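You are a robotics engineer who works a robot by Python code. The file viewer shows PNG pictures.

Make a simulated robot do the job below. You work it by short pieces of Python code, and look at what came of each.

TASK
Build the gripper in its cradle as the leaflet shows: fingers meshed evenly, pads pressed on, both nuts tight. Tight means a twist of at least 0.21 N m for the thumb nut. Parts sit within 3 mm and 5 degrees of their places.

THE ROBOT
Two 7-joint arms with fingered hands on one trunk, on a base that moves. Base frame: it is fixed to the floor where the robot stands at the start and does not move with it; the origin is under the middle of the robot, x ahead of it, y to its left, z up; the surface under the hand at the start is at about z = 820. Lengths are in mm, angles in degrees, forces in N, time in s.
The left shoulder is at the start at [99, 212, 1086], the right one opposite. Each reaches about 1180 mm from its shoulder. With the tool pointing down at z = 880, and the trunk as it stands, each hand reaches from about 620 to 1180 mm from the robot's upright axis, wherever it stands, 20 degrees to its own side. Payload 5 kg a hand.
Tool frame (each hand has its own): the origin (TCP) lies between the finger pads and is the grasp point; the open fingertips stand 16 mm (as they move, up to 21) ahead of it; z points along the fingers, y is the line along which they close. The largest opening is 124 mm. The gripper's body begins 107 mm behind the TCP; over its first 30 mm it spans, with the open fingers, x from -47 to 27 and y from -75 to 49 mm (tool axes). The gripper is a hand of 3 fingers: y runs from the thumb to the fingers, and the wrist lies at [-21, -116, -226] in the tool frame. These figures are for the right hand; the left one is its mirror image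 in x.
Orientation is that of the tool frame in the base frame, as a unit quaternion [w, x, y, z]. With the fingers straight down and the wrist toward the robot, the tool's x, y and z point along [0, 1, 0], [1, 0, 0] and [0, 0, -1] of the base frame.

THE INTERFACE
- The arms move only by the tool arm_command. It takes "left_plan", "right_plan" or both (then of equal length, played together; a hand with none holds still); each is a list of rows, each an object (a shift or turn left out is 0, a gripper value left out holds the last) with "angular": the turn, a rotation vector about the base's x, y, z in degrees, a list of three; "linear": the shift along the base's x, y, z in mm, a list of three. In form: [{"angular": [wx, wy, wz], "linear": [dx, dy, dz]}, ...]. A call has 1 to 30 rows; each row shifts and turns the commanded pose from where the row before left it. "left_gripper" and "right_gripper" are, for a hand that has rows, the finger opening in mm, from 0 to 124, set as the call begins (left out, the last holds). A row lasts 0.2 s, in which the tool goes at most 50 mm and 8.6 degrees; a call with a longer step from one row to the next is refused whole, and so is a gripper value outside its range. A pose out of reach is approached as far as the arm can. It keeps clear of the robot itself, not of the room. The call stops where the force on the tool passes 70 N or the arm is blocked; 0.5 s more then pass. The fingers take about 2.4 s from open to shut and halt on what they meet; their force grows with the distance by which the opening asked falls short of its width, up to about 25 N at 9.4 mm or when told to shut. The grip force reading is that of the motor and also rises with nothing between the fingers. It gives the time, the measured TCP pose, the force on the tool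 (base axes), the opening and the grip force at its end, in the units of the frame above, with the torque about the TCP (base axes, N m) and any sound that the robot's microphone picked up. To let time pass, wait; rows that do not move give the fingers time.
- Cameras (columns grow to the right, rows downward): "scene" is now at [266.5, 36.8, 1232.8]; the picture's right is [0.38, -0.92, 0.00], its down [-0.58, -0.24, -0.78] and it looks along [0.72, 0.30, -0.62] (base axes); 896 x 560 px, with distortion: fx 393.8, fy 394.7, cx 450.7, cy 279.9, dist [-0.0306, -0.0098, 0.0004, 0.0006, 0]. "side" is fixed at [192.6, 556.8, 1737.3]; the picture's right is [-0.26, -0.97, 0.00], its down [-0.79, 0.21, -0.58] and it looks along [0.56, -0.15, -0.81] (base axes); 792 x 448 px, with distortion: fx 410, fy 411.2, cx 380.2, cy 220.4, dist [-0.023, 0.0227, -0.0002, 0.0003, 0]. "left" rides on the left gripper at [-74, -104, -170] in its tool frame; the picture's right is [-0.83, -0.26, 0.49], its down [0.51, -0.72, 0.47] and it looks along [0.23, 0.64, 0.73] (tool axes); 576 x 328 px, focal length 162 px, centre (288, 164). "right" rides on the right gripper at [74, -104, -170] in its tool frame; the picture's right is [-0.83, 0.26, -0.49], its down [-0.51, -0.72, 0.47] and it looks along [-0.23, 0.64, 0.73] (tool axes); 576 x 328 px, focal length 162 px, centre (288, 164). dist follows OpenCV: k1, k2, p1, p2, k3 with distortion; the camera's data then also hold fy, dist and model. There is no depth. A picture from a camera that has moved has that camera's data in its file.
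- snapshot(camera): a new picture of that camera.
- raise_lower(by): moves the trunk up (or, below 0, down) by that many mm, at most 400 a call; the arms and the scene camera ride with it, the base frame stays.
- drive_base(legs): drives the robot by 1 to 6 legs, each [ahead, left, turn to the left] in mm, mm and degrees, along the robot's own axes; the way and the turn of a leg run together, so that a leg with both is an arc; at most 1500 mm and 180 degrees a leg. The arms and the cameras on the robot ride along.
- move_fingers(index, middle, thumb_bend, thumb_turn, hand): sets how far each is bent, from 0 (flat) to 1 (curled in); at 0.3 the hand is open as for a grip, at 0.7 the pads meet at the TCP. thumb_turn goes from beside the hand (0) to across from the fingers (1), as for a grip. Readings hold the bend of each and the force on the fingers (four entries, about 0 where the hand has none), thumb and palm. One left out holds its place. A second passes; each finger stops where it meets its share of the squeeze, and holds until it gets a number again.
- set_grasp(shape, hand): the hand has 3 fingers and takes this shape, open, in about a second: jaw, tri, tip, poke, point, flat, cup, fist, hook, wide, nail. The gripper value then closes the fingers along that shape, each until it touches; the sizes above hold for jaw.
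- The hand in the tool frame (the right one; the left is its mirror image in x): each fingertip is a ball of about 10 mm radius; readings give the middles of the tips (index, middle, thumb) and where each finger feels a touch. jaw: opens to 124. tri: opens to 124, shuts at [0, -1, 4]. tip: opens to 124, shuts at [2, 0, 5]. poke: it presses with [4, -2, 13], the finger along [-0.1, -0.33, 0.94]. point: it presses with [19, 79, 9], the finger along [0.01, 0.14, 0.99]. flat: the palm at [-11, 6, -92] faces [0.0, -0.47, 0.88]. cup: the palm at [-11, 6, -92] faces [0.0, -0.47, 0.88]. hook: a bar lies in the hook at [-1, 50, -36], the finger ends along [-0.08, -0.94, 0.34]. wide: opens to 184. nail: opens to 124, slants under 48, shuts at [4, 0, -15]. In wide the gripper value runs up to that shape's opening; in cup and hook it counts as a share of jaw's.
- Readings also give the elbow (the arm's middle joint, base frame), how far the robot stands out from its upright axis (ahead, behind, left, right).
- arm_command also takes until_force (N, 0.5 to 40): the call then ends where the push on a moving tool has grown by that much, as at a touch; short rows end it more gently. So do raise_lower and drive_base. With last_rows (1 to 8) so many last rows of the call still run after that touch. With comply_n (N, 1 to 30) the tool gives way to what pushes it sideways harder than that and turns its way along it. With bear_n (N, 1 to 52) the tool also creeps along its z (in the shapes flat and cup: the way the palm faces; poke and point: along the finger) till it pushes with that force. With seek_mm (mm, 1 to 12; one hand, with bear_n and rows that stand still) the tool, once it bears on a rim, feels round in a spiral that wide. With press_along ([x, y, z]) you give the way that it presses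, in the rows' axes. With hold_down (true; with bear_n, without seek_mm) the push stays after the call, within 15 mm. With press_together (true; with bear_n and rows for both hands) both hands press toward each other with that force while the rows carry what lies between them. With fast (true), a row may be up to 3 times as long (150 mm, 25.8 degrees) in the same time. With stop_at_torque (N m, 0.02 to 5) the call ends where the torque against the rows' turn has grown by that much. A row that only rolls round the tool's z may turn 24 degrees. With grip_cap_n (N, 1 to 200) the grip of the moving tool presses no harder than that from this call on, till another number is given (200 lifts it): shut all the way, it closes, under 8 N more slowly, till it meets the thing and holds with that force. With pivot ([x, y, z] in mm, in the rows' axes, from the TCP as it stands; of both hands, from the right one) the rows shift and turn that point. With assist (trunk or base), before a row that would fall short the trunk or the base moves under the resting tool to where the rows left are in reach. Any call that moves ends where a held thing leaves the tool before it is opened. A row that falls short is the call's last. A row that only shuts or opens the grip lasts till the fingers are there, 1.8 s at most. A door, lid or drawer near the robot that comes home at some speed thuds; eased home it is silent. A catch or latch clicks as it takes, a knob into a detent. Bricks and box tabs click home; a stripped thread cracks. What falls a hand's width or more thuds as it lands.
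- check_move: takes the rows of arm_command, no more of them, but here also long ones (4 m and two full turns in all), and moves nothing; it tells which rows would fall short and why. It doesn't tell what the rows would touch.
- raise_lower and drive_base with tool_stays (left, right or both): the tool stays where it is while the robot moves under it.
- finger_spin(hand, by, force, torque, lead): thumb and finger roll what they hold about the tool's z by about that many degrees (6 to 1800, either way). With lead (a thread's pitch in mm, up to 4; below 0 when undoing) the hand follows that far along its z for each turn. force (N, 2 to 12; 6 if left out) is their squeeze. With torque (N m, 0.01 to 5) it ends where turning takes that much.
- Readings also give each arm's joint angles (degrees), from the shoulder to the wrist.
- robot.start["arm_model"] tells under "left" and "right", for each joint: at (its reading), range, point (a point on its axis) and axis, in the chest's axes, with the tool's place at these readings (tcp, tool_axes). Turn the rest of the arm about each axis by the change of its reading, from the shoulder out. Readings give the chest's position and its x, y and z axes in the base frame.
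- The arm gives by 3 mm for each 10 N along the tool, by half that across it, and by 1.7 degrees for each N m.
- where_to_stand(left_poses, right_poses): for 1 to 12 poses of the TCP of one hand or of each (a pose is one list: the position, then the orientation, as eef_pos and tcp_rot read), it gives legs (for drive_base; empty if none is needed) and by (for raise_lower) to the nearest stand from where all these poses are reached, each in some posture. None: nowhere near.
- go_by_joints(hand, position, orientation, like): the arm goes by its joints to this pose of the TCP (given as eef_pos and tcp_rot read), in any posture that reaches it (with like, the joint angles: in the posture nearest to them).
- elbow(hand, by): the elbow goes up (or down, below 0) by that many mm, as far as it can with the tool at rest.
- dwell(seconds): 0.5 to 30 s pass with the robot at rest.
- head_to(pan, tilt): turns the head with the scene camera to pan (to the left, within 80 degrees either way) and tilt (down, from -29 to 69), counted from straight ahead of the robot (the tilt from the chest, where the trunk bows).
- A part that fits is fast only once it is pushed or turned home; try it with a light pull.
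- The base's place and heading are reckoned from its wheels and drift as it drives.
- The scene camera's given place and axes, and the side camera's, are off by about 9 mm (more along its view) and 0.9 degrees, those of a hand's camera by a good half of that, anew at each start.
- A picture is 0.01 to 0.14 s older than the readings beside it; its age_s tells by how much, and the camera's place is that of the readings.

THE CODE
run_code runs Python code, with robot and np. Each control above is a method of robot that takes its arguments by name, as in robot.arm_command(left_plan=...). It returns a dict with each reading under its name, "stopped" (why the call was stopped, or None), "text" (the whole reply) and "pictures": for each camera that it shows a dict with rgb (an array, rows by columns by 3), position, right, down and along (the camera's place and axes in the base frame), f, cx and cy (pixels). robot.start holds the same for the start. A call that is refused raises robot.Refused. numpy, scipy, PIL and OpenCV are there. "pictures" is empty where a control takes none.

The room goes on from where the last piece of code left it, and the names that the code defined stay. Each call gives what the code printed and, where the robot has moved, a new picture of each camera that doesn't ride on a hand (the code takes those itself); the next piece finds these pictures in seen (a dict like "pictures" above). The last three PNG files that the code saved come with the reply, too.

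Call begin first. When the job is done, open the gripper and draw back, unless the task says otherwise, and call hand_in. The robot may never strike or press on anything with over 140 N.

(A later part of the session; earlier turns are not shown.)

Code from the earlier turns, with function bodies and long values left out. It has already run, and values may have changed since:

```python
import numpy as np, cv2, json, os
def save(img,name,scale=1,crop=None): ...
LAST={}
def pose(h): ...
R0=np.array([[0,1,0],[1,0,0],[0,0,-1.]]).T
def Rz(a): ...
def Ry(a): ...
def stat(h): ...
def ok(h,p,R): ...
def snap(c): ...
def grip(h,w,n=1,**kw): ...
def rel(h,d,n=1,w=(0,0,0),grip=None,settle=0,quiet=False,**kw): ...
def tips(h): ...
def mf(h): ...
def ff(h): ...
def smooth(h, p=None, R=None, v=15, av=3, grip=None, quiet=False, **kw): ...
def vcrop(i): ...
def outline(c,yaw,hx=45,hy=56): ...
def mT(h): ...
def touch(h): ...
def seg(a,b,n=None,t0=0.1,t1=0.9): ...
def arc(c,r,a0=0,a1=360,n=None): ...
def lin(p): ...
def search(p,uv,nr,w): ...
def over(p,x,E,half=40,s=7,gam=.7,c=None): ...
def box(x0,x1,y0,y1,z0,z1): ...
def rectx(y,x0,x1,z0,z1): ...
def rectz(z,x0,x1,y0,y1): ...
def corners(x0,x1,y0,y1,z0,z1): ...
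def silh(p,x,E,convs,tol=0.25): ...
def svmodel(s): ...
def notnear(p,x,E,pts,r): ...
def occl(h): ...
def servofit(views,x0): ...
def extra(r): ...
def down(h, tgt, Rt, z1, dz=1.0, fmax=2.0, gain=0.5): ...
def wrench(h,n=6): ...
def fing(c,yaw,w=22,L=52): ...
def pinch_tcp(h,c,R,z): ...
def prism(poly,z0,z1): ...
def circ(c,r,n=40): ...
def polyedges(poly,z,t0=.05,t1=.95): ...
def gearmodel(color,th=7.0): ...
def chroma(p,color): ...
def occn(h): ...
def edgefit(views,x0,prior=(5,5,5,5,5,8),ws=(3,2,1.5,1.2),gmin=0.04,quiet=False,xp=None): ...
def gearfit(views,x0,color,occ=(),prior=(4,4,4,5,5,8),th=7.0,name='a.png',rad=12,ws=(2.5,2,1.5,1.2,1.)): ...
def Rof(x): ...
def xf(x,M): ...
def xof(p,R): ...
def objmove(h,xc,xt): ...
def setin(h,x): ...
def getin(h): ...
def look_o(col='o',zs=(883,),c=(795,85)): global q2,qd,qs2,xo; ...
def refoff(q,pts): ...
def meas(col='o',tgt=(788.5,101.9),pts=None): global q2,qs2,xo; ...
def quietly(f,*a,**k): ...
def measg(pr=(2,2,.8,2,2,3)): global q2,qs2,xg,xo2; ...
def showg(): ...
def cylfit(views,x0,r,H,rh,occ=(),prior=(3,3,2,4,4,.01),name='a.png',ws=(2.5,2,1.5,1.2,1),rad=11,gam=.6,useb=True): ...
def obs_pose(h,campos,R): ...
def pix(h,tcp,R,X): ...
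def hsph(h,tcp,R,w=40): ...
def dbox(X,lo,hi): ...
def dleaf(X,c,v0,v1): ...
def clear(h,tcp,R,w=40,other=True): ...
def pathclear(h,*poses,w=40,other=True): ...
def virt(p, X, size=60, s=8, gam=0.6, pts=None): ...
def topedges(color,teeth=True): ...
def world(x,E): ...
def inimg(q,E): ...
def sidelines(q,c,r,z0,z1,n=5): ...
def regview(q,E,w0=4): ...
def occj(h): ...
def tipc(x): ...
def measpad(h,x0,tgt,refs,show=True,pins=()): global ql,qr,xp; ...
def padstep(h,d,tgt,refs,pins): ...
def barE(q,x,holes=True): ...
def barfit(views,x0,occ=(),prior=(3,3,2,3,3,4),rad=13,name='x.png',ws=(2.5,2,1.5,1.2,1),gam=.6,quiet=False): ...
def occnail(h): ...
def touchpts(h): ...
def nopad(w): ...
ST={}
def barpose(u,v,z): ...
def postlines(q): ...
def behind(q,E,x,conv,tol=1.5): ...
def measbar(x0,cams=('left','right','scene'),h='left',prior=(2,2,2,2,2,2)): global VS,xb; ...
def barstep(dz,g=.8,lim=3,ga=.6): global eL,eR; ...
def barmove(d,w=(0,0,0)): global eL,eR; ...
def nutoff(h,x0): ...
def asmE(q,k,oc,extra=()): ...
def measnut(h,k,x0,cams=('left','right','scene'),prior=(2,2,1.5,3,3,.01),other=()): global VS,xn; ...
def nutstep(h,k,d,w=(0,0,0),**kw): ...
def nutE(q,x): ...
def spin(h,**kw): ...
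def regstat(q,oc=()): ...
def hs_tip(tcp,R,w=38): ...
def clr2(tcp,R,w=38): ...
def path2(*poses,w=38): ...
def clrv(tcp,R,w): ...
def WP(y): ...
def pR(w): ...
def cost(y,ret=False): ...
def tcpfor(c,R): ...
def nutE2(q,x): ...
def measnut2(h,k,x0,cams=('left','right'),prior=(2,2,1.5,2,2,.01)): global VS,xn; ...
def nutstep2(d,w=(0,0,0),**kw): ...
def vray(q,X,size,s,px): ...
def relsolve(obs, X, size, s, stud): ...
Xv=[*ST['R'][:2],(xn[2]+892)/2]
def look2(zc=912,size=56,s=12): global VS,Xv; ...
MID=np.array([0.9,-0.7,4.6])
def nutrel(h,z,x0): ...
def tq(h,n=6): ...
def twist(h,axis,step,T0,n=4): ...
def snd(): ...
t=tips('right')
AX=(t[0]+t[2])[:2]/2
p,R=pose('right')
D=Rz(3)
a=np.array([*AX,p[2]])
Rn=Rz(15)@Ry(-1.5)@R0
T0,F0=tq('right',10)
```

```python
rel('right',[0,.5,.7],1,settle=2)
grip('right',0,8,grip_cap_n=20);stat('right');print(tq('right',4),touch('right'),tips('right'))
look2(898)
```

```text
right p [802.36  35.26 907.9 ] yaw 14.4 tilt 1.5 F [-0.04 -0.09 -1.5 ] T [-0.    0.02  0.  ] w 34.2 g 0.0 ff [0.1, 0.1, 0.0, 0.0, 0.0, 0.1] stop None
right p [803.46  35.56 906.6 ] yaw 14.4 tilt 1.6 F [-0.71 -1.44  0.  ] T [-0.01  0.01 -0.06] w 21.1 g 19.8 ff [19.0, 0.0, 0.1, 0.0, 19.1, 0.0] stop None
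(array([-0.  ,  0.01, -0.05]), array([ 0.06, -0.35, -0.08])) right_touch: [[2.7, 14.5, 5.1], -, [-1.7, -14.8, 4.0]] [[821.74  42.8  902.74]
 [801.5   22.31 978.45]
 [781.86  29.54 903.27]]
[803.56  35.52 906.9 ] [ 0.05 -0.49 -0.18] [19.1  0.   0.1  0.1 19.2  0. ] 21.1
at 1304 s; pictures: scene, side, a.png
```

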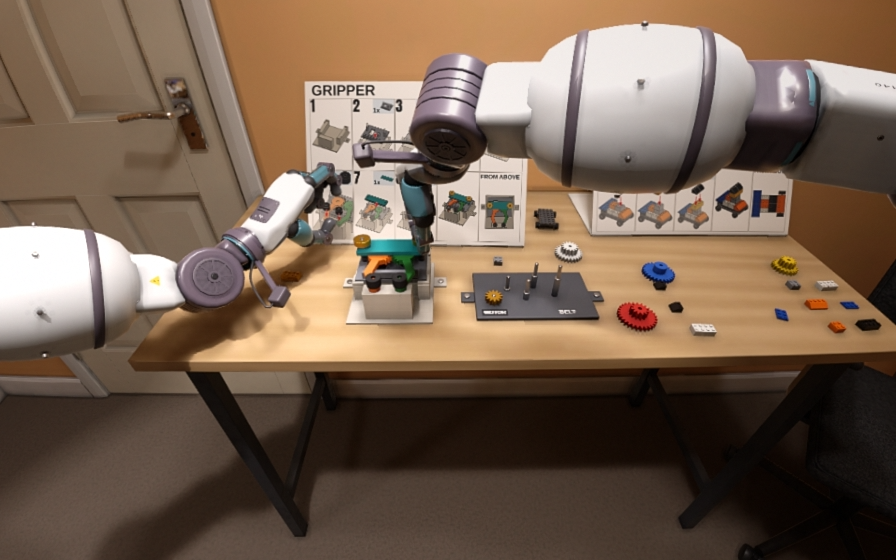

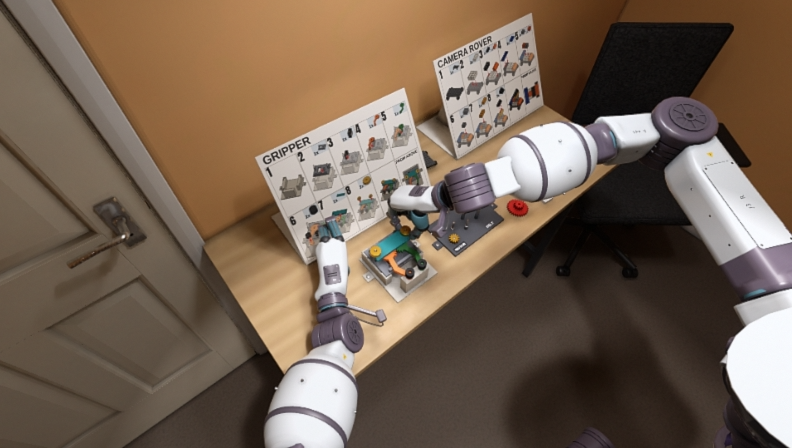

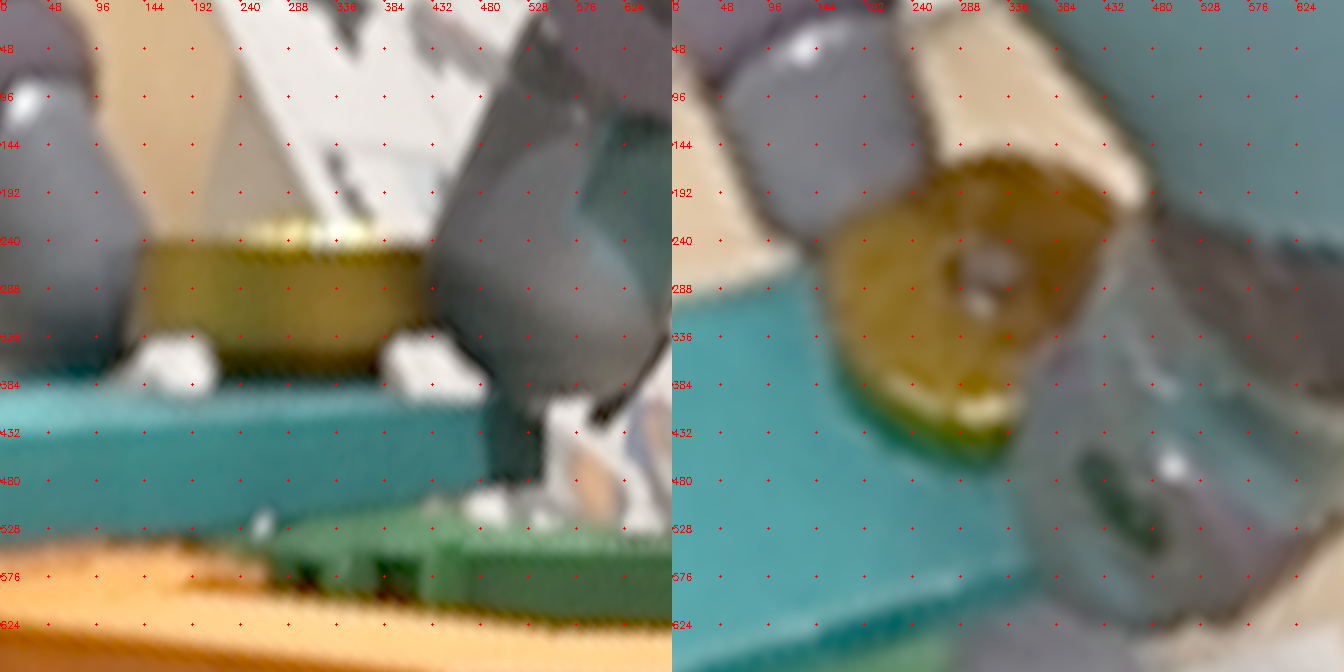

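```python
for i in range(8):
    t=tips('right');AX=(t[0]+t[2])[:2]/2
    tz=twist('right',AX,3,T0,n=5);print('   ',AX,touch('right'),pose('right')[0],snd())
    if tz>0.295: break
look2(898)
```

```text
yaw 11.4  Tz 0.029  F [-0.09 -1.24  0.  ] ff [8.7 8.3] w 23.2 touch r,z [13.6  15.04] [903.34 904.2 ] 
    [801.8   36.17] right_touch: [[2.4, 13.0, 5.2], -, [-2.2, -15.2, 3.6]] [801.86  36.66 908.2 ] []
yaw 8.3  Tz -0.029  F [-0.13 -1.09 -0.1 ] ff [18.8 18.4] w 20.5 touch r,z [15.09 12.53] [903.91 904.07] 
    [799.96  37.51] right_touch: [[4.6, 12.8, 4.8], -, [-1.2, -14.2, 4.0]] [802.03  36.27 908.4 ] []
yaw 5.3  Tz -0.047  F [-0.18 -1.77 -0.69] ff [17.8 18. ] w 19.9 touch r,z [14.48 13.15] [903.74 903.23] 
    [800.15  38.04] right_touch: [[3.6, 12.9, 4.0], -, [0.0, -14.4, 3.8]] [801.86  35.36 907.4 ] []
yaw 2.8  Tz 0.003  F [-0.29 -1.06 -1.14] ff [17.3 18. ] w 20.4 touch r,z [14.72 11.82] [903.65 904.06] 
    [800.55  37.65] right_touch: [[2.6, 13.4, 4.4], -, [-0.1, -12.9, 3.3]] [801.85  35.59 907.7 ] []
yaw -0.3  Tz 0.088  F [-0.29 -0.24 -1.28] ff [16.7 17.1] w 20.1 touch r,z [14.06 12.5 ] [904.37 904.96] 
    [801.43  37.07] right_touch: [[2.8, 13.7, 3.7], -, [0.2, -12.7, 2.4]] [801.64  35.35 907.7 ] []
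yaw -3.2  Tz 0.132  F [-1.15 -0.29 -1.19] ff [16.2 17.8] w 18.1 touch r,z [14.17 11.96] [902.97 903.54] 
    [800.52  37.7 ] right_touch: [[1.9, 13.0, 5.1], -, [1.6, -13.1, 3.8]] [801.44  35.65 907.7 ] []
yaw -6.1  Tz 0.167  F [-1.94 -0.73 -1.11] ff [16.2 18.8] w 17.5 touch r,z [14.45 11.93] [903.74 904.45] 
    [800.88  37.19] right_touch: [[2.5, 12.8, 5.1], -, [1.0, -13.5, 3.7]] [802.2   35.66 908.5 ] []
yaw -9.2  Tz 0.202  F [-0.79 -0.36 -1.23] ff [17.3 18.2] w 17.4 touch r,z [11.96 12.77] [904.07 904.32] 
    [801.4   37.46] right_touch: [[2.2, 11.9, 4.8], -, [1.7, -12.7, 3.8]] [801.1   36.65 908.5 ] []
[801.1   36.65 908.5 ] [-0.84 -0.37 -1.26] [17.3  0.   0.1  0.1 18.2  0. ] 17.4
at 1333 s; pictures: scene, side, a.png
```

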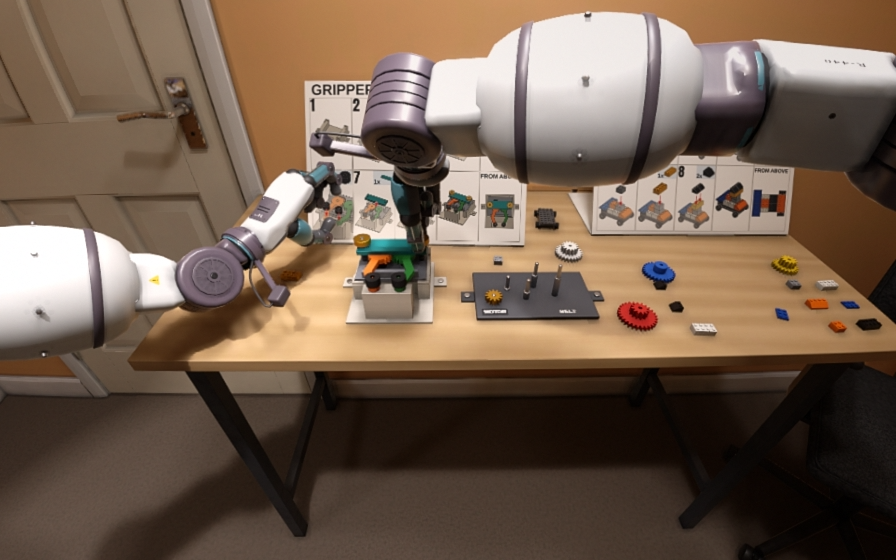

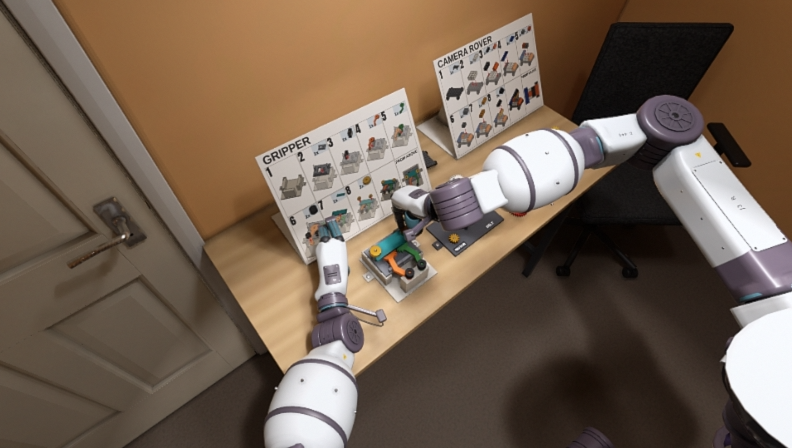

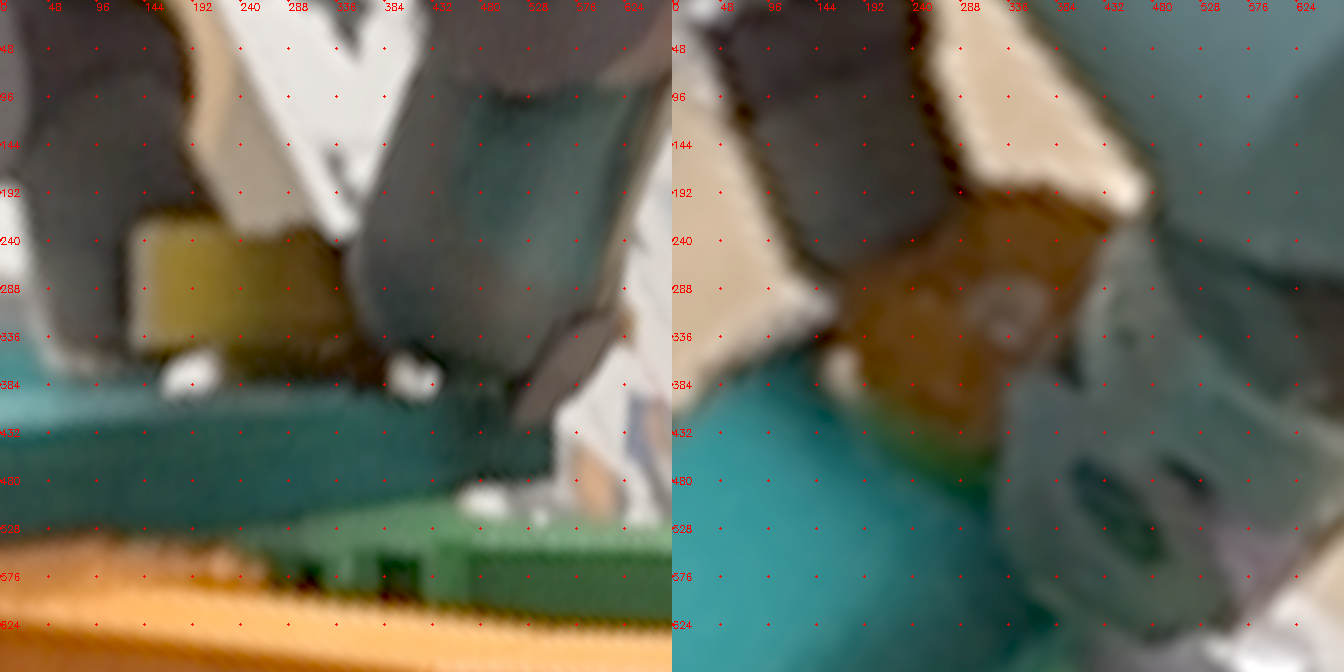

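```python
rel('right',[0,0,-.8],1,settle=2);print(tq('right',3))
grip('right',0,3,grip_cap_n=24);stat('right')
for i in range(5):
    t=tips('right');AX=(t[0]+t[2])[:2]/2
    tz=twist('right',AX,3,T0,n=5);print('   ',AX,touch('right'),pose('right')[0],snd())
    if tz>0.295: break
look2(898)
```

```text
right p [801.06  36.56 908.2 ] yaw -9.2 tilt 1.7 F [-0.66 -0.81 -0.6 ] T [-0.03 -0.03  0.19] w 17.4 g 19.6 ff [17.4, 0.1, 0.0, 0.0, 18.1, 0.0] stop None
(array([ 0. , -0. ,  0.2]), array([-0.58, -0.47, -1.3 ]))
right p [802.58  34.74 907.1 ] yaw -9.2 tilt 1.9 F [-0.31 -0.74 -0.1 ] T [ 0.01 -0.05  0.16] w 18.2 g 24.1 ff [21.9, 0.0, 0.1, 0.0, 22.2, 0.0] stop None
yaw -11.9  Tz 0.269  F [-0.24  0.23 -0.68] ff [23.9 23.1] w 18.0 touch r,z [14.85 11.48] [901.77 902.96] 
    [801.88  37.05] right_touch: [[2.3, 13.3, 5.7], -, [0.9, -12.9, 3.6]] [802.76  34.66 907.  ] []
yaw -15.1  Tz 0.264  F [ 0.   -0.5  -0.23] ff [24.5 22.6] w 18.0 touch r,z [14.64 10.91] [901.42 902.82] 
    [801.69  36.43] right_touch: [[2.4, 13.0, 6.1], -, [2.3, -12.4, 3.9]] [802.71  34.79 907.1 ] []
yaw -18.1  Tz 0.296  F [-2.17  0.09  0.12] ff [24.2 23.9] w 18.0 touch r,z [12.76 13.53] [903.9  906.97] 
    [801.98  36.92] right_touch: [[2.0, 12.5, 5.8], -, [1.7, -13.7, 2.1]] [801.41  34.79 909.4 ] []
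[801.41  34.79 909.4 ] [-2.29  0.03  0.22] [24.2  0.   0.1  0.  23.9  0.1] 18.0
at 1346 s; pictures: scene, side, a.png
```

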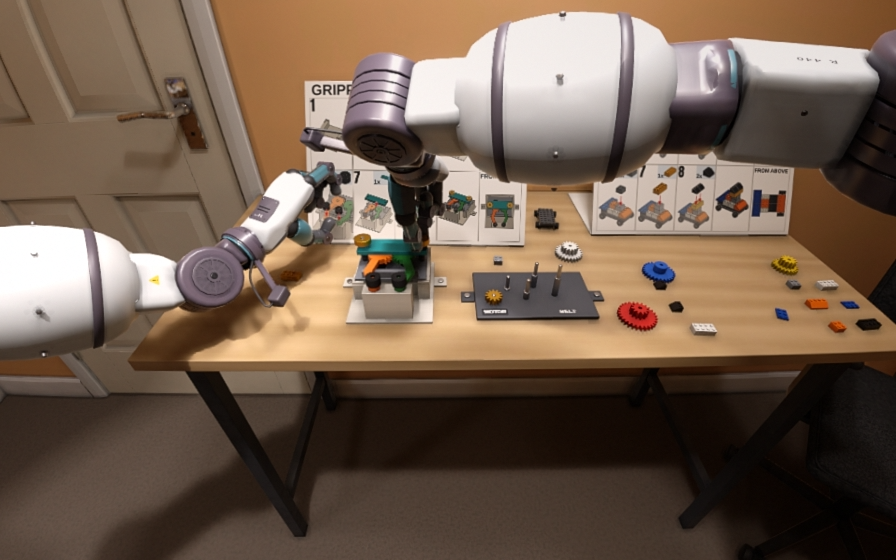

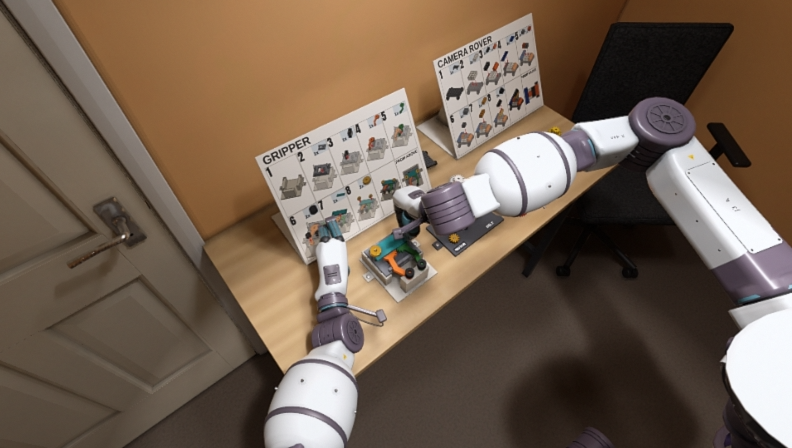

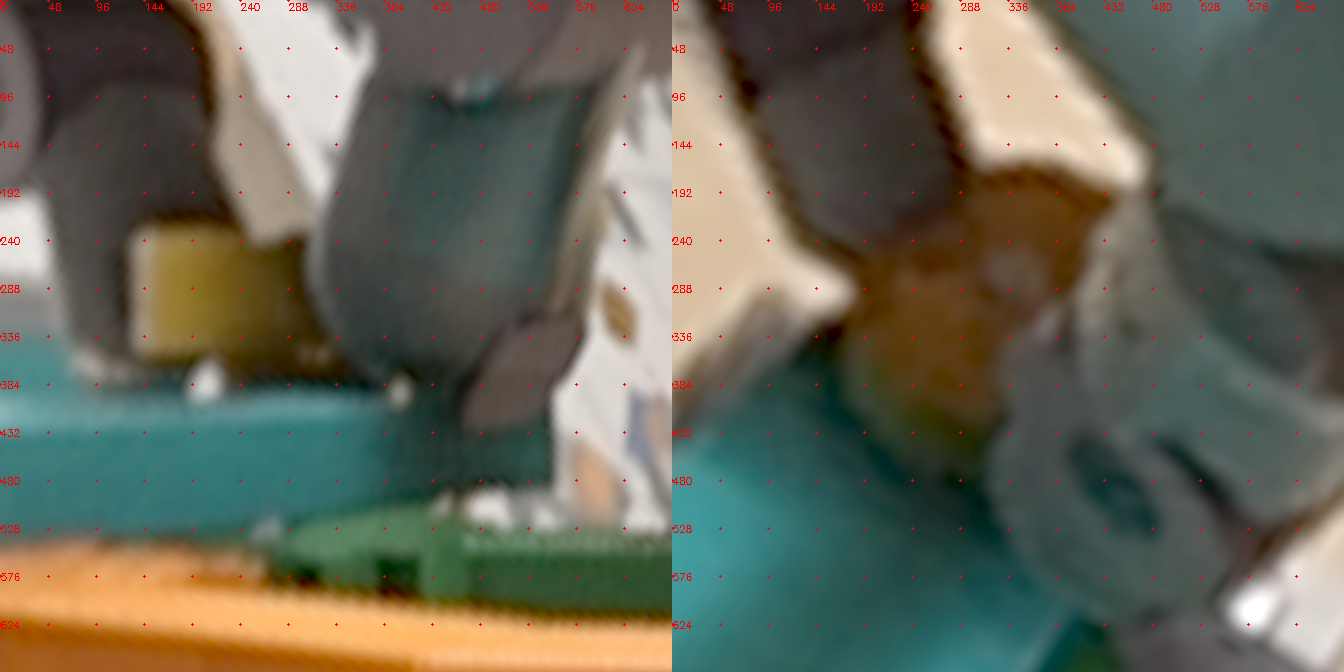

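```python
t=tips('right');AX=(t[0]+t[2])[:2]/2
p,R=pose('right');D=Rz(3);a=np.array([*AX,p[2]]);rel('right',a+D@(p-a)-p+np.array([0,0,-.6]),2,w=(0,0,3),settle=2)
print(tq('right',2))
for w in (18,22,26,30,38):
    grip('right',w,2);stat('right')
print(tq('right',2));print(tips('right'))
rel('right',[0,0,45],6,settle=2)
look2(898)
```

```text
right p [800.94  34.45 909.1 ] yaw -15.2 tilt 1.7 F [ 0.41 -1.36  2.4 ] T [-0.06 -0.01  0.22] w 18.2 g 23.9 ff [25.7, 0.0, 0.1, 0.1, 22.3, 0.0] stop None
(array([-0.03, -0.04,  0.2 ]), array([-0.1 , -1.64,  2.26]))
right p [801.8   34.95 907.6 ] yaw -15.5 tilt 1.7 F [0.28 1.18 1.3 ] T [ 0.05  0.03 -0.04] w 19.9 g 6.3 ff [4.7, 0.0, 0.0, 0.1, 5.7, 0.0] stop None
right p [801.83  35.27 908.5 ] yaw -15.6 tilt 1.7 F [-0.31  0.56  0.  ] T [-0.04 -0.02  0.  ] w 21.7 g 0.1 ff [0.3, 0.1, 0.1, 0.0, 1.0, 0.0] stop None
right p [801.93  35.01 908.3 ] yaw -15.6 tilt 1.7 F [ 0.34  0.29 -0.5 ] T [0.01 0.02 0.03] w 26.3 g 0.0 ff [0.1, 0.0, 0.0, 0.0, 0.1, 0.1] stop None
right p [801.93  35.01 908.3 ] yaw -15.6 tilt 1.7 F [-0.17 -0.15 -0.5 ] T [0.   0.01 0.  ] w 31.6 g 0.1 ff [0.1, 0.1, 0.1, 0.0, 0.1, 0.0] stop None
right p [801.84  35.05 908.3 ] yaw -15.6 tilt 1.7 F [0.05 0.63 0.  ] T [-0.02  0.01 -0.03] w 38.2 g 0.0 ff [0.0, 0.1, 0.0, 0.0, 0.0, 0.0] stop None
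(array([ 0.02, -0.03, -0.01]), array([-0.08, -0.25, -0.05]))
[[830.77  28.41 903.78]
 [792.21  24.37 965.54]
 [772.77  43.59 904.4 ]]
right p [803.12  34.73 952.4 ] yaw -15.6 tilt 1.7 F [ 0.35 -0.47  0.3 ] T [ 0.01 -0.    0.03] w 38.3 g 0.0 ff [0.0, 0.0, 0.1, 0.1, 0.1, 0.1] stop None
[803.12  34.73 952.4 ] [-0.05 -0.03 -0.22] [0.  0.  0.1 0.1 0.1 0.1] 38.3
at 1355 s; pictures: scene, side, a.png
```

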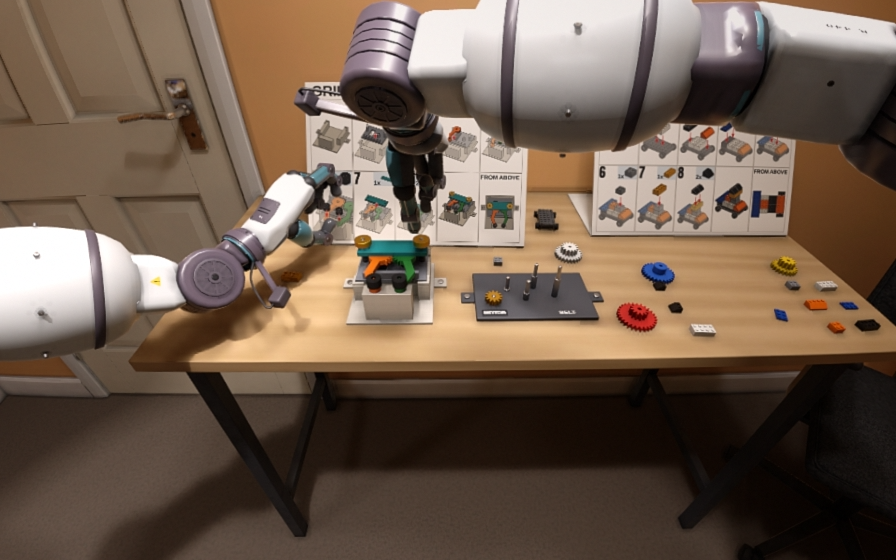

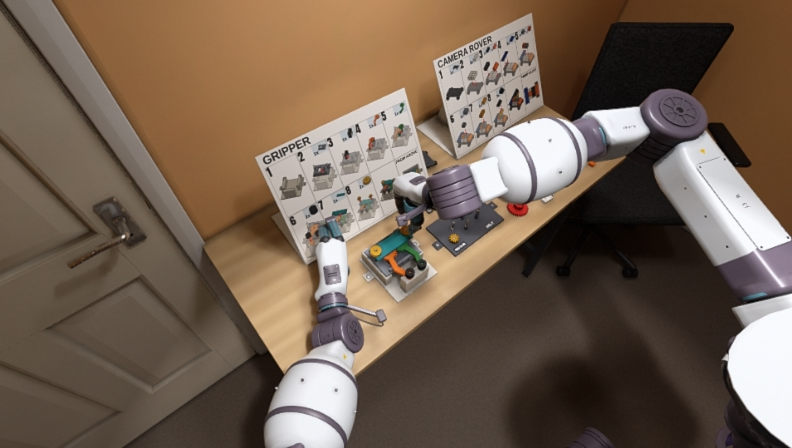

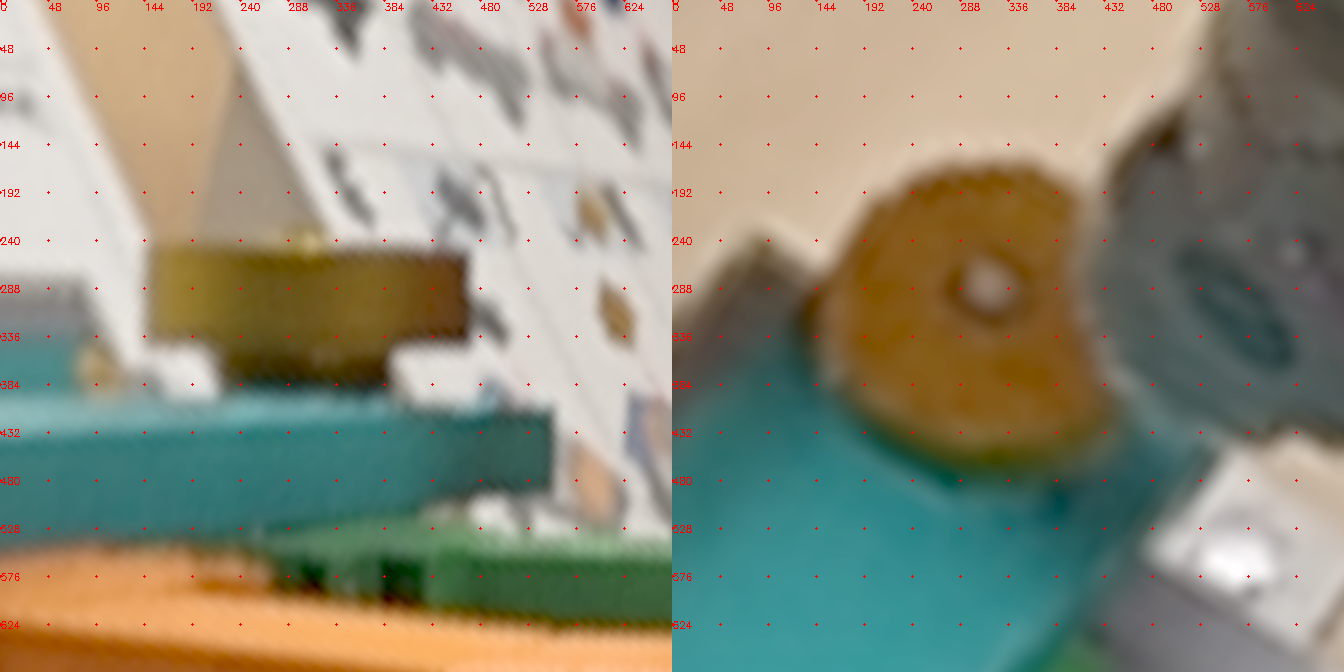

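```python
print(pose('left'),tips('left'))
pl,Rl=pose('left')
for nm,x in dict(wrist=[21,-116,-226],body=[0,-13,-107],body2=[-27,49,-107],body3=[-27,-75,-107],cam=[-74,-104,-170],spanA=[-31,80,13],spanB=[-31,-83,-50]).items(): print(nm,pl+Rl@np.array(x))
for yaw in (15,-18):
    R=Rz(yaw)@Ry(-1.5)@R0;p=tcpfor([801,129.5,904],R)
    for nm,x in dict(wrist=[-21,-116,-226],b1=[27,49,-107],b2=[27,-75,-107],cam=[74,-104,-170],tipI=[10,30,5],tipT=[10,-30,5]).items(): print(yaw,nm,p+R@np.array(x))
```

```text
(array([896.18, 191.94, 913.1 ]), array([[ 0.44,  0.42,  0.79],
       [ 0.9 , -0.21, -0.39],
       [ 0.  ,  0.88, -0.47]])) [[895.38 187.81 945.14]
 [855.23 226.26 936.63]
 [869.04 201.73 895.17]]
wrist [676.94 321.91 916.91]
body [805.71 235.86 951.89]
body2 [ 820.05  198.74 1006.57]
body3 [767.75 224.41 897.1 ]
cam [684.93 212.42 901.01]
spanA [926.68 142.49 977.55]
spanB [807.91 200.51 863.26]
15 wrist [ 689.5    76.95 1131.5 ]
15 b1 [ 839.41  166.81 1016.86]
15 b2 [ 719.68  134.73 1013.62]
15 cam [ 677.92  172.2  1075.84]
15 tipI [828.3  146.24 904.4 ]
15 tipT [770.36 130.71 902.83]
-18 wrist [ 678.87  146.15 1131.5 ]
-18 b1 [ 853.54  139.87 1016.86]
-18 b2 [ 735.65  178.18 1013.62]
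-18 cam [ 721.03  232.35 1075.84]
-18 tipI [833.01 128.67 904.4 ]
-18 tipT [775.97 147.2  902.83]
at 1355 s; pictures: none, as the robot has not moved
```

```python
pl,Rl=pose('left')
print('now',clear('left',pl,Rl,36))
for d in ([-5,30,0],[-5,30,3],[-10,40,3]):
    print(d,clear('left',pl+d,Rl,36),ok('left',pl+d,Rl))
    Y,s=hsph('left',pl+d,Rl,36)
    for yaw in (15,-18):
        R=Rz(yaw)@Ry(-1.5)@R0;p=tcpfor([801,129.5,904],R);X,r=hsph('right',p,R,38)
        print('   ',yaw,(np.linalg.norm(X[:,None]-Y[None],axis=2)-r[:,None]-s[None]).min(), ok('right',p,R))
```

```text
now {'table': (35, 17), 'cradle': (47, 1), 'leaf1': (37, 9), 'leaf2': (466, 5), 'wall': (224, 9), 'other': (128, 6)}
[-5, 30, 0] {'table': (35, 17), 'cradle': (71, 5), 'leaf1': (42, 9), 'leaf2': (496, 5), 'wall': (229, 9), 'other': (155, 6)} True
    15 38.79966687992291 True
    -18 67.08016743574098 True
[-5, 30, 3] {'table': (38, 17), 'cradle': (71, 0), 'leaf1': (44, 9), 'leaf2': (497, 5), 'wall': (229, 9), 'other': (155, 6)} True
    15 38.44766091927522 True
    -18 66.82793196662834 True
[-10, 40, 3] {'table': (38, 17), 'cradle': (75, 5), 'leaf1': (48, 9), 'leaf2': (507, 5), 'wall': (234, 9), 'other': (164, 6)} True
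    15 46.69049230812277 True
    -18 74.91391360862387 True
at 1355 s; pictures: scene, side
```

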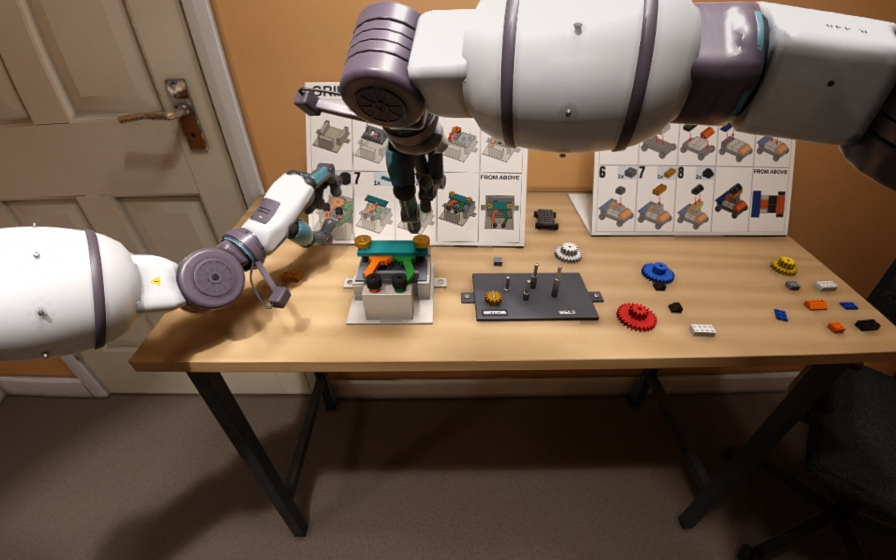

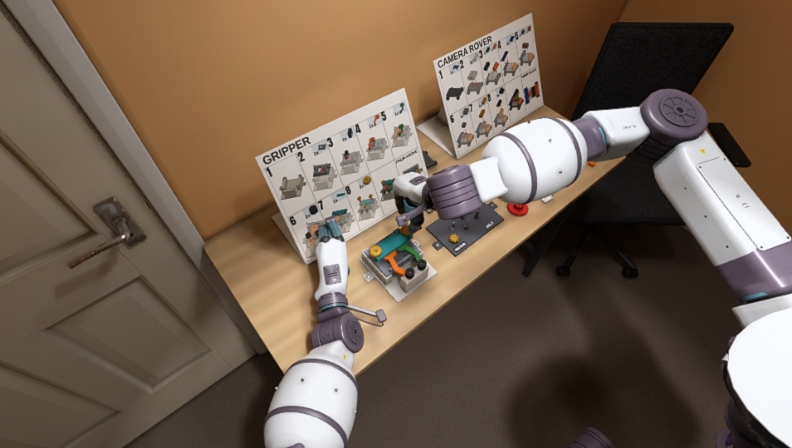

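```python
smooth('left',pl+[-4,25,0],Rl,v=8)
Rn=Rz(22)@Ry(-1.5)@R0
P=tcpfor([801,130,945],Rn)
print(ok('right',P,Rn));pathclear('right',(P,Rn),(tcpfor([801,130,904],Rn),Rn),w=38)
smooth('right',P,Rn,v=12,av=4)
smooth('right',tcpfor([801,130,921],Rn),Rn,v=6)
def look3(zc=898,size=56,s=12):
    global VS,Xv
    VS=[snap('left'),snap('right')];Xv=[*ST['L'][:2],zc];ims=[]
    for q in VS:
        im=virt(q,Xv,size,s,gam=.55)
        for x in range(0,size*s,48):
            cv2.putText(im,str(x),(x,10),0,.33,(255,0,0),1);cv2.putText(im,str(x),(0,x+4),0,.33,(255,0,0),1)
            for y in range(0,size*s,48): cv2.drawMarker(im,(x,y),(255,0,0),0,3,1)
        ims.append(im)
    save(np.hstack(ims),'a.png');print(pose('right')[0],mf('right'),ff('right'),LAST['right_width'])
look3()
x,m=nutrel('right',905.8,(801,130))
```

```text
left p [893.76 215.8  911.2 ] yaw -26.1 tilt 62.0 F [ 0.38  0.38 -1.2 ] T [0.   0.   0.02] w 35.8 g 0.0 ff [0.1, 0.0, 0.0, 0.0, 0.0, 0.1] stop None
True
{'table': (71, 0), 'cradle': (-14, 0), 'leaf1': (91, 10), 'leaf2': (332, 10), 'wall': (280, 12), 'other': (30, 8)}
right p [802.81 129.75 948.8 ] yaw 22.0 tilt 1.5 F [0.02 1.08 0.3 ] T [-0.01  0.02 -0.01] w 38.3 g 0.2 ff [0.0, 0.0, 0.0, 0.0, 0.0, 0.0] stop None
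right p [801.35 130.68 926.6 ] yaw 21.9 tilt 1.5 F [ 0.24 -0.21  0.3 ] T [ 0.01 -0.02 -0.02] w 38.3 g 0.0 ff [0.0, 0.1, 0.0, 0.0, 0.0, 0.0] stop None
[801.35 130.68 926.6 ] [-0.19  0.16  0.11] [0.  0.1 0.  0.  0.  0. ] 38.3
nut [801.53 129.48 905.8 ] pinch mid [800.71 131.38 922.39]
at 1362 s; pictures: scene, side, a.png, b.png
```

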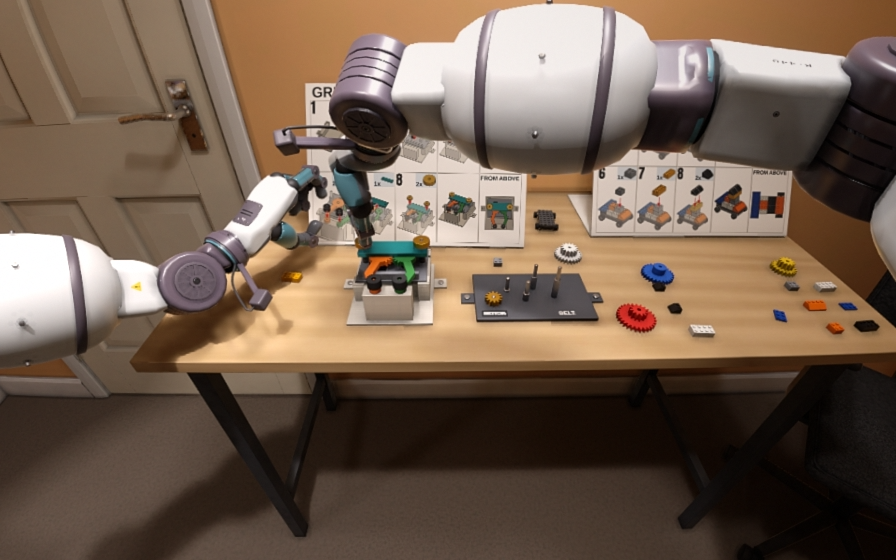

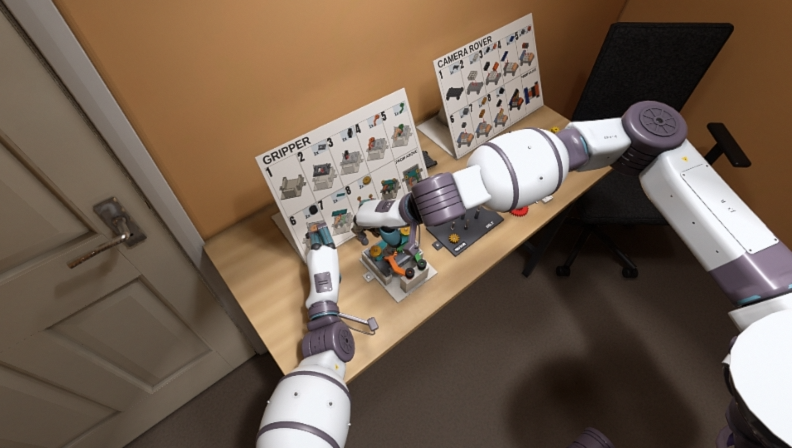

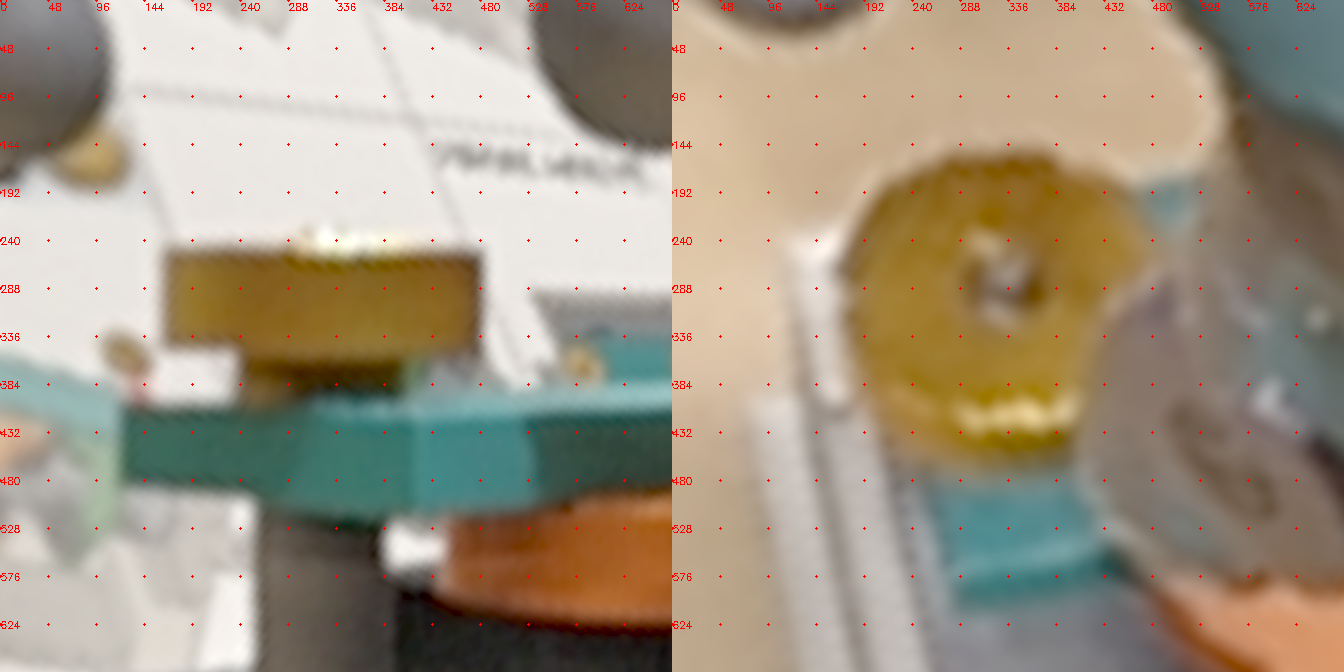

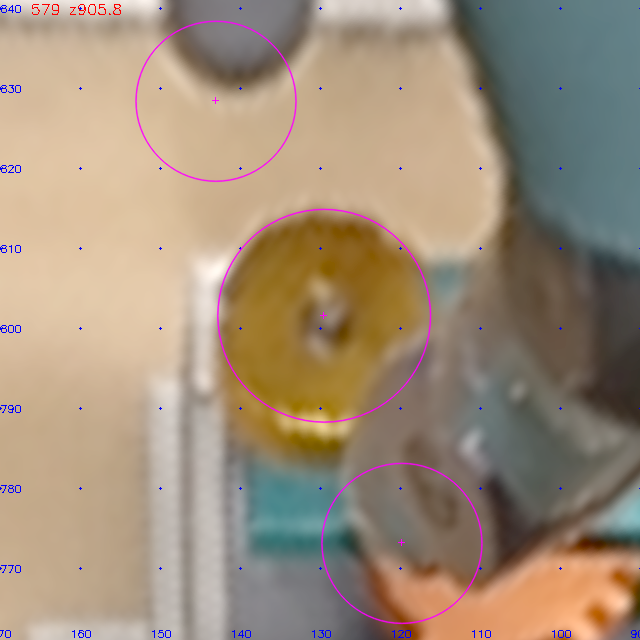

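```python
smooth('right',tcpfor([801.2,129.2,903.6],Rn),Rn,v=4,until_force=4)
x,m=nutrel('right',905.8,(801,130))
T0,F0=tq('right',8);print(T0,F0)
look3()
```

```text
right p [801.79 127.57 907.7 ] yaw 22.0 tilt 1.5 F [-0.15 -1.13 -0.3 ] T [ 0.    0.   -0.04] w 38.3 g 0.0 ff [0.1, 0.0, 0.1, 0.0, 0.1, 0.0] stop None
nut [801.88 129.89 905.8 ] pinch mid [801.15 128.27 903.49]
[ 0. -0. -0.] [-0.04  0.05  0.08]
[801.79 127.57 907.7 ] [-0.28  0.01 -0.1 ] [0.1 0.  0.  0.1 0.  0.1] 38.3
at 1369 s; pictures: scene, side, b.png, a.png
```

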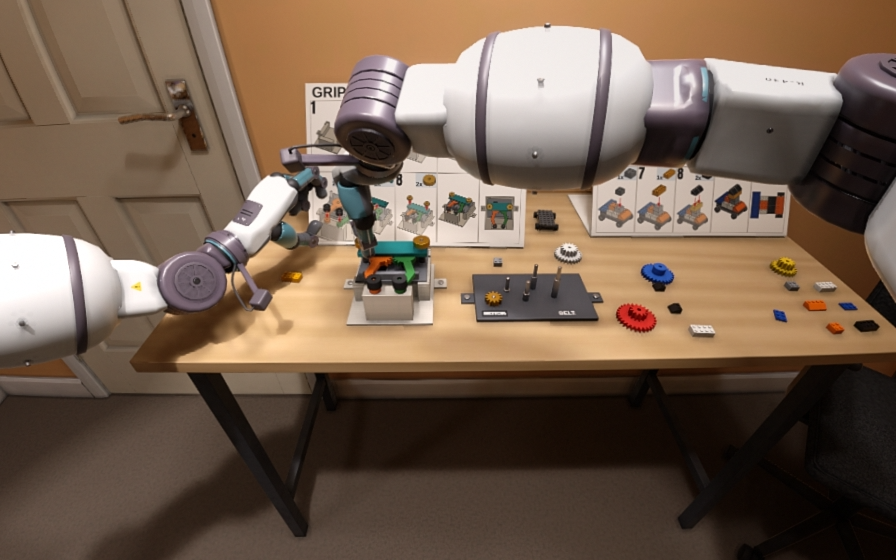

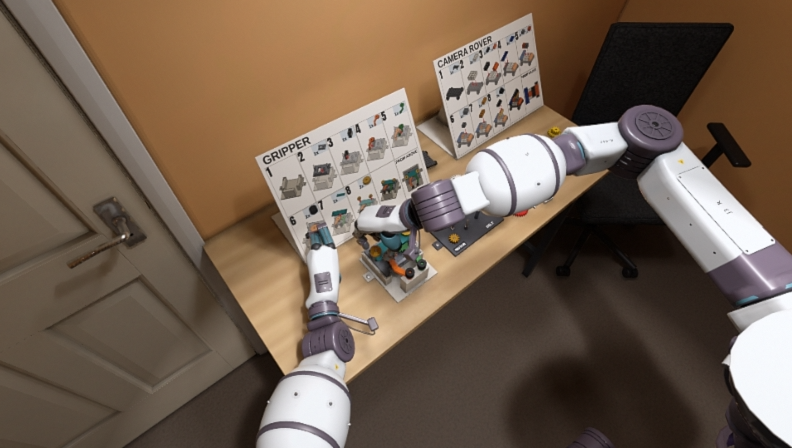

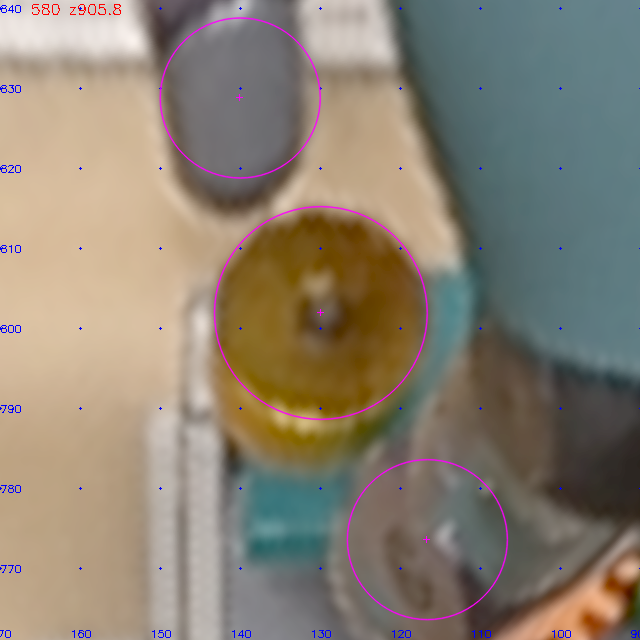

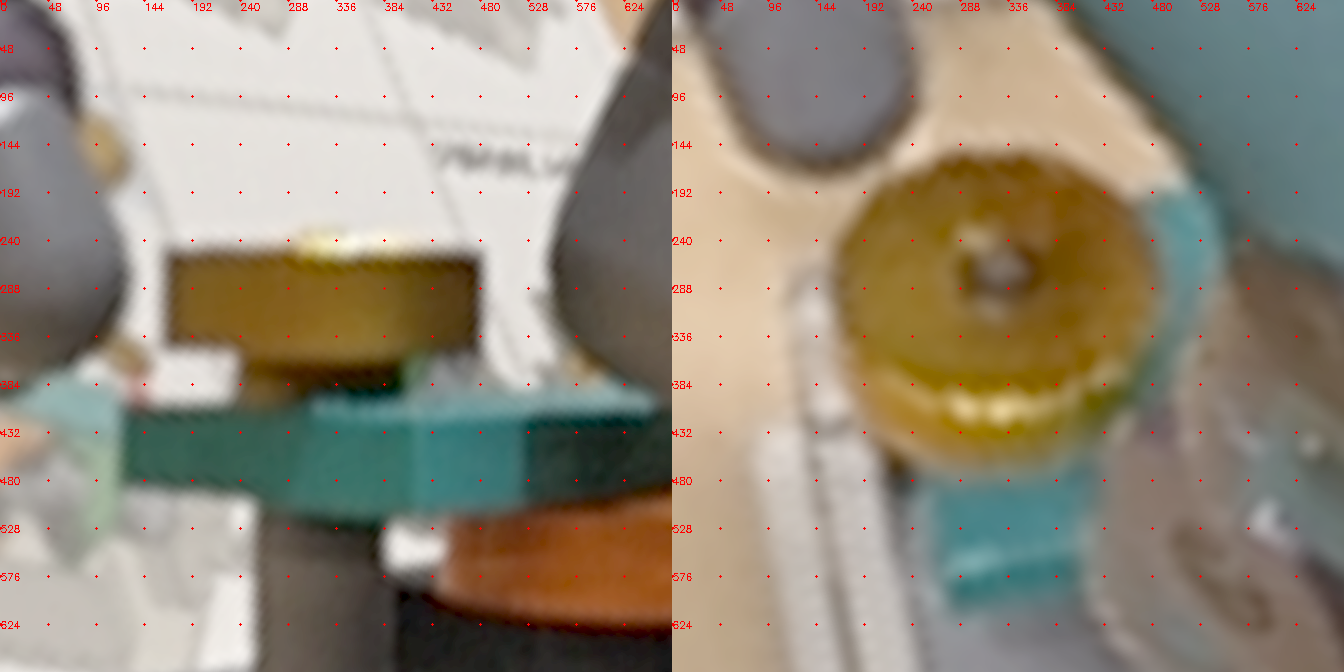

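```python
rel('right',[.4,1.5,-.3],1,settle=2)
grip('right',0,8,grip_cap_n=22);stat('right');print(tq('right',3),touch('right'),tips('right'))
for i in range(4):
    t=tips('right');AX=(t[0]+t[2])[:2]/2
    tz=twist('right',AX,3,T0,n=4);print('   ',AX,touch('right'),pose('right')[0],snd())
    if tz>0.285: break
look3()
```

```text
right p [801.6  129.71 908.6 ] yaw 22.0 tilt 1.5 F [-0.59  0.14  0.3 ] T [0.03 0.04 0.01] w 38.3 g 0.0 ff [0.0, 0.0, 0.0, 0.1, 0.0, 0.0] stop None
right p [801.55 129.84 908.9 ] yaw 22.1 tilt 1.1 F [-0.19  0.84  0.1 ] T [-0.04  0.07 -0.12] w 19.5 g 22.1 ff [20.9, 0.1, 0.0, 0.0, 21.0, 0.0] stop None
(array([ 0.  ,  0.11, -0.11]), array([-0.43,  0.81,  0.05])) right_touch: [[1.9, 12.4, 4.7], -, [-1.6, -17.8, 9.0]] [[817.64 139.62 904.56]
 [803.21 116.19 979.85]
 [780.57 122.18 904.46]]
yaw 19.3  Tz 0.045  F [-0.35  1.11 -0.11] ff [22.2 22.1] w 19.6 touch r,z [14.11 12.48] [901.15 900.6 ] 
    [799.11 130.9 ] right_touch: [[0.4, 11.9, 5.4], -, [-0.7, -14.5, 5.4]] [801.52 130.29 906.3 ] []
yaw 16.5  Tz 0.176  F [0.04 1.51 0.17] ff [22.4 22. ] w 19.0 touch r,z [13.16 13.81] [901.66 901.61] 
    [800.71 131.02] right_touch: [[1.8, 12.4, 4.8], -, [1.7, -14.5, 4.3]] [801.55 130.38 906.2 ] []
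yaw 13.7  Tz 0.198  F [0.   0.45 0.04] ff [20.9 21.2] w 18.9 touch r,z [13.16 13.13] [902.25 903.32] 
    [799.77 131.06] right_touch: [[1.9, 12.0, 5.0], -, [1.3, -14.1, 3.4]] [801.47 128.35 907.  ] []
yaw 10.9  Tz 0.227  F [-0.13 -0.22  0.16] ff [21.4 21.7] w 18.9 touch r,z [13.13 13.02] [901.64 903.14] 
    [800.46 129.05] right_touch: [[1.2, 12.1, 5.6], -, [1.7, -14.0, 3.6]] [801.58 128.09 907.  ] []
[801.58 128.09 907.  ] [-0.2  -0.51  0.13] [21.4  0.   0.   0.1 21.7  0. ] 18.9
at 1385 s; pictures: scene, side, a.png
```

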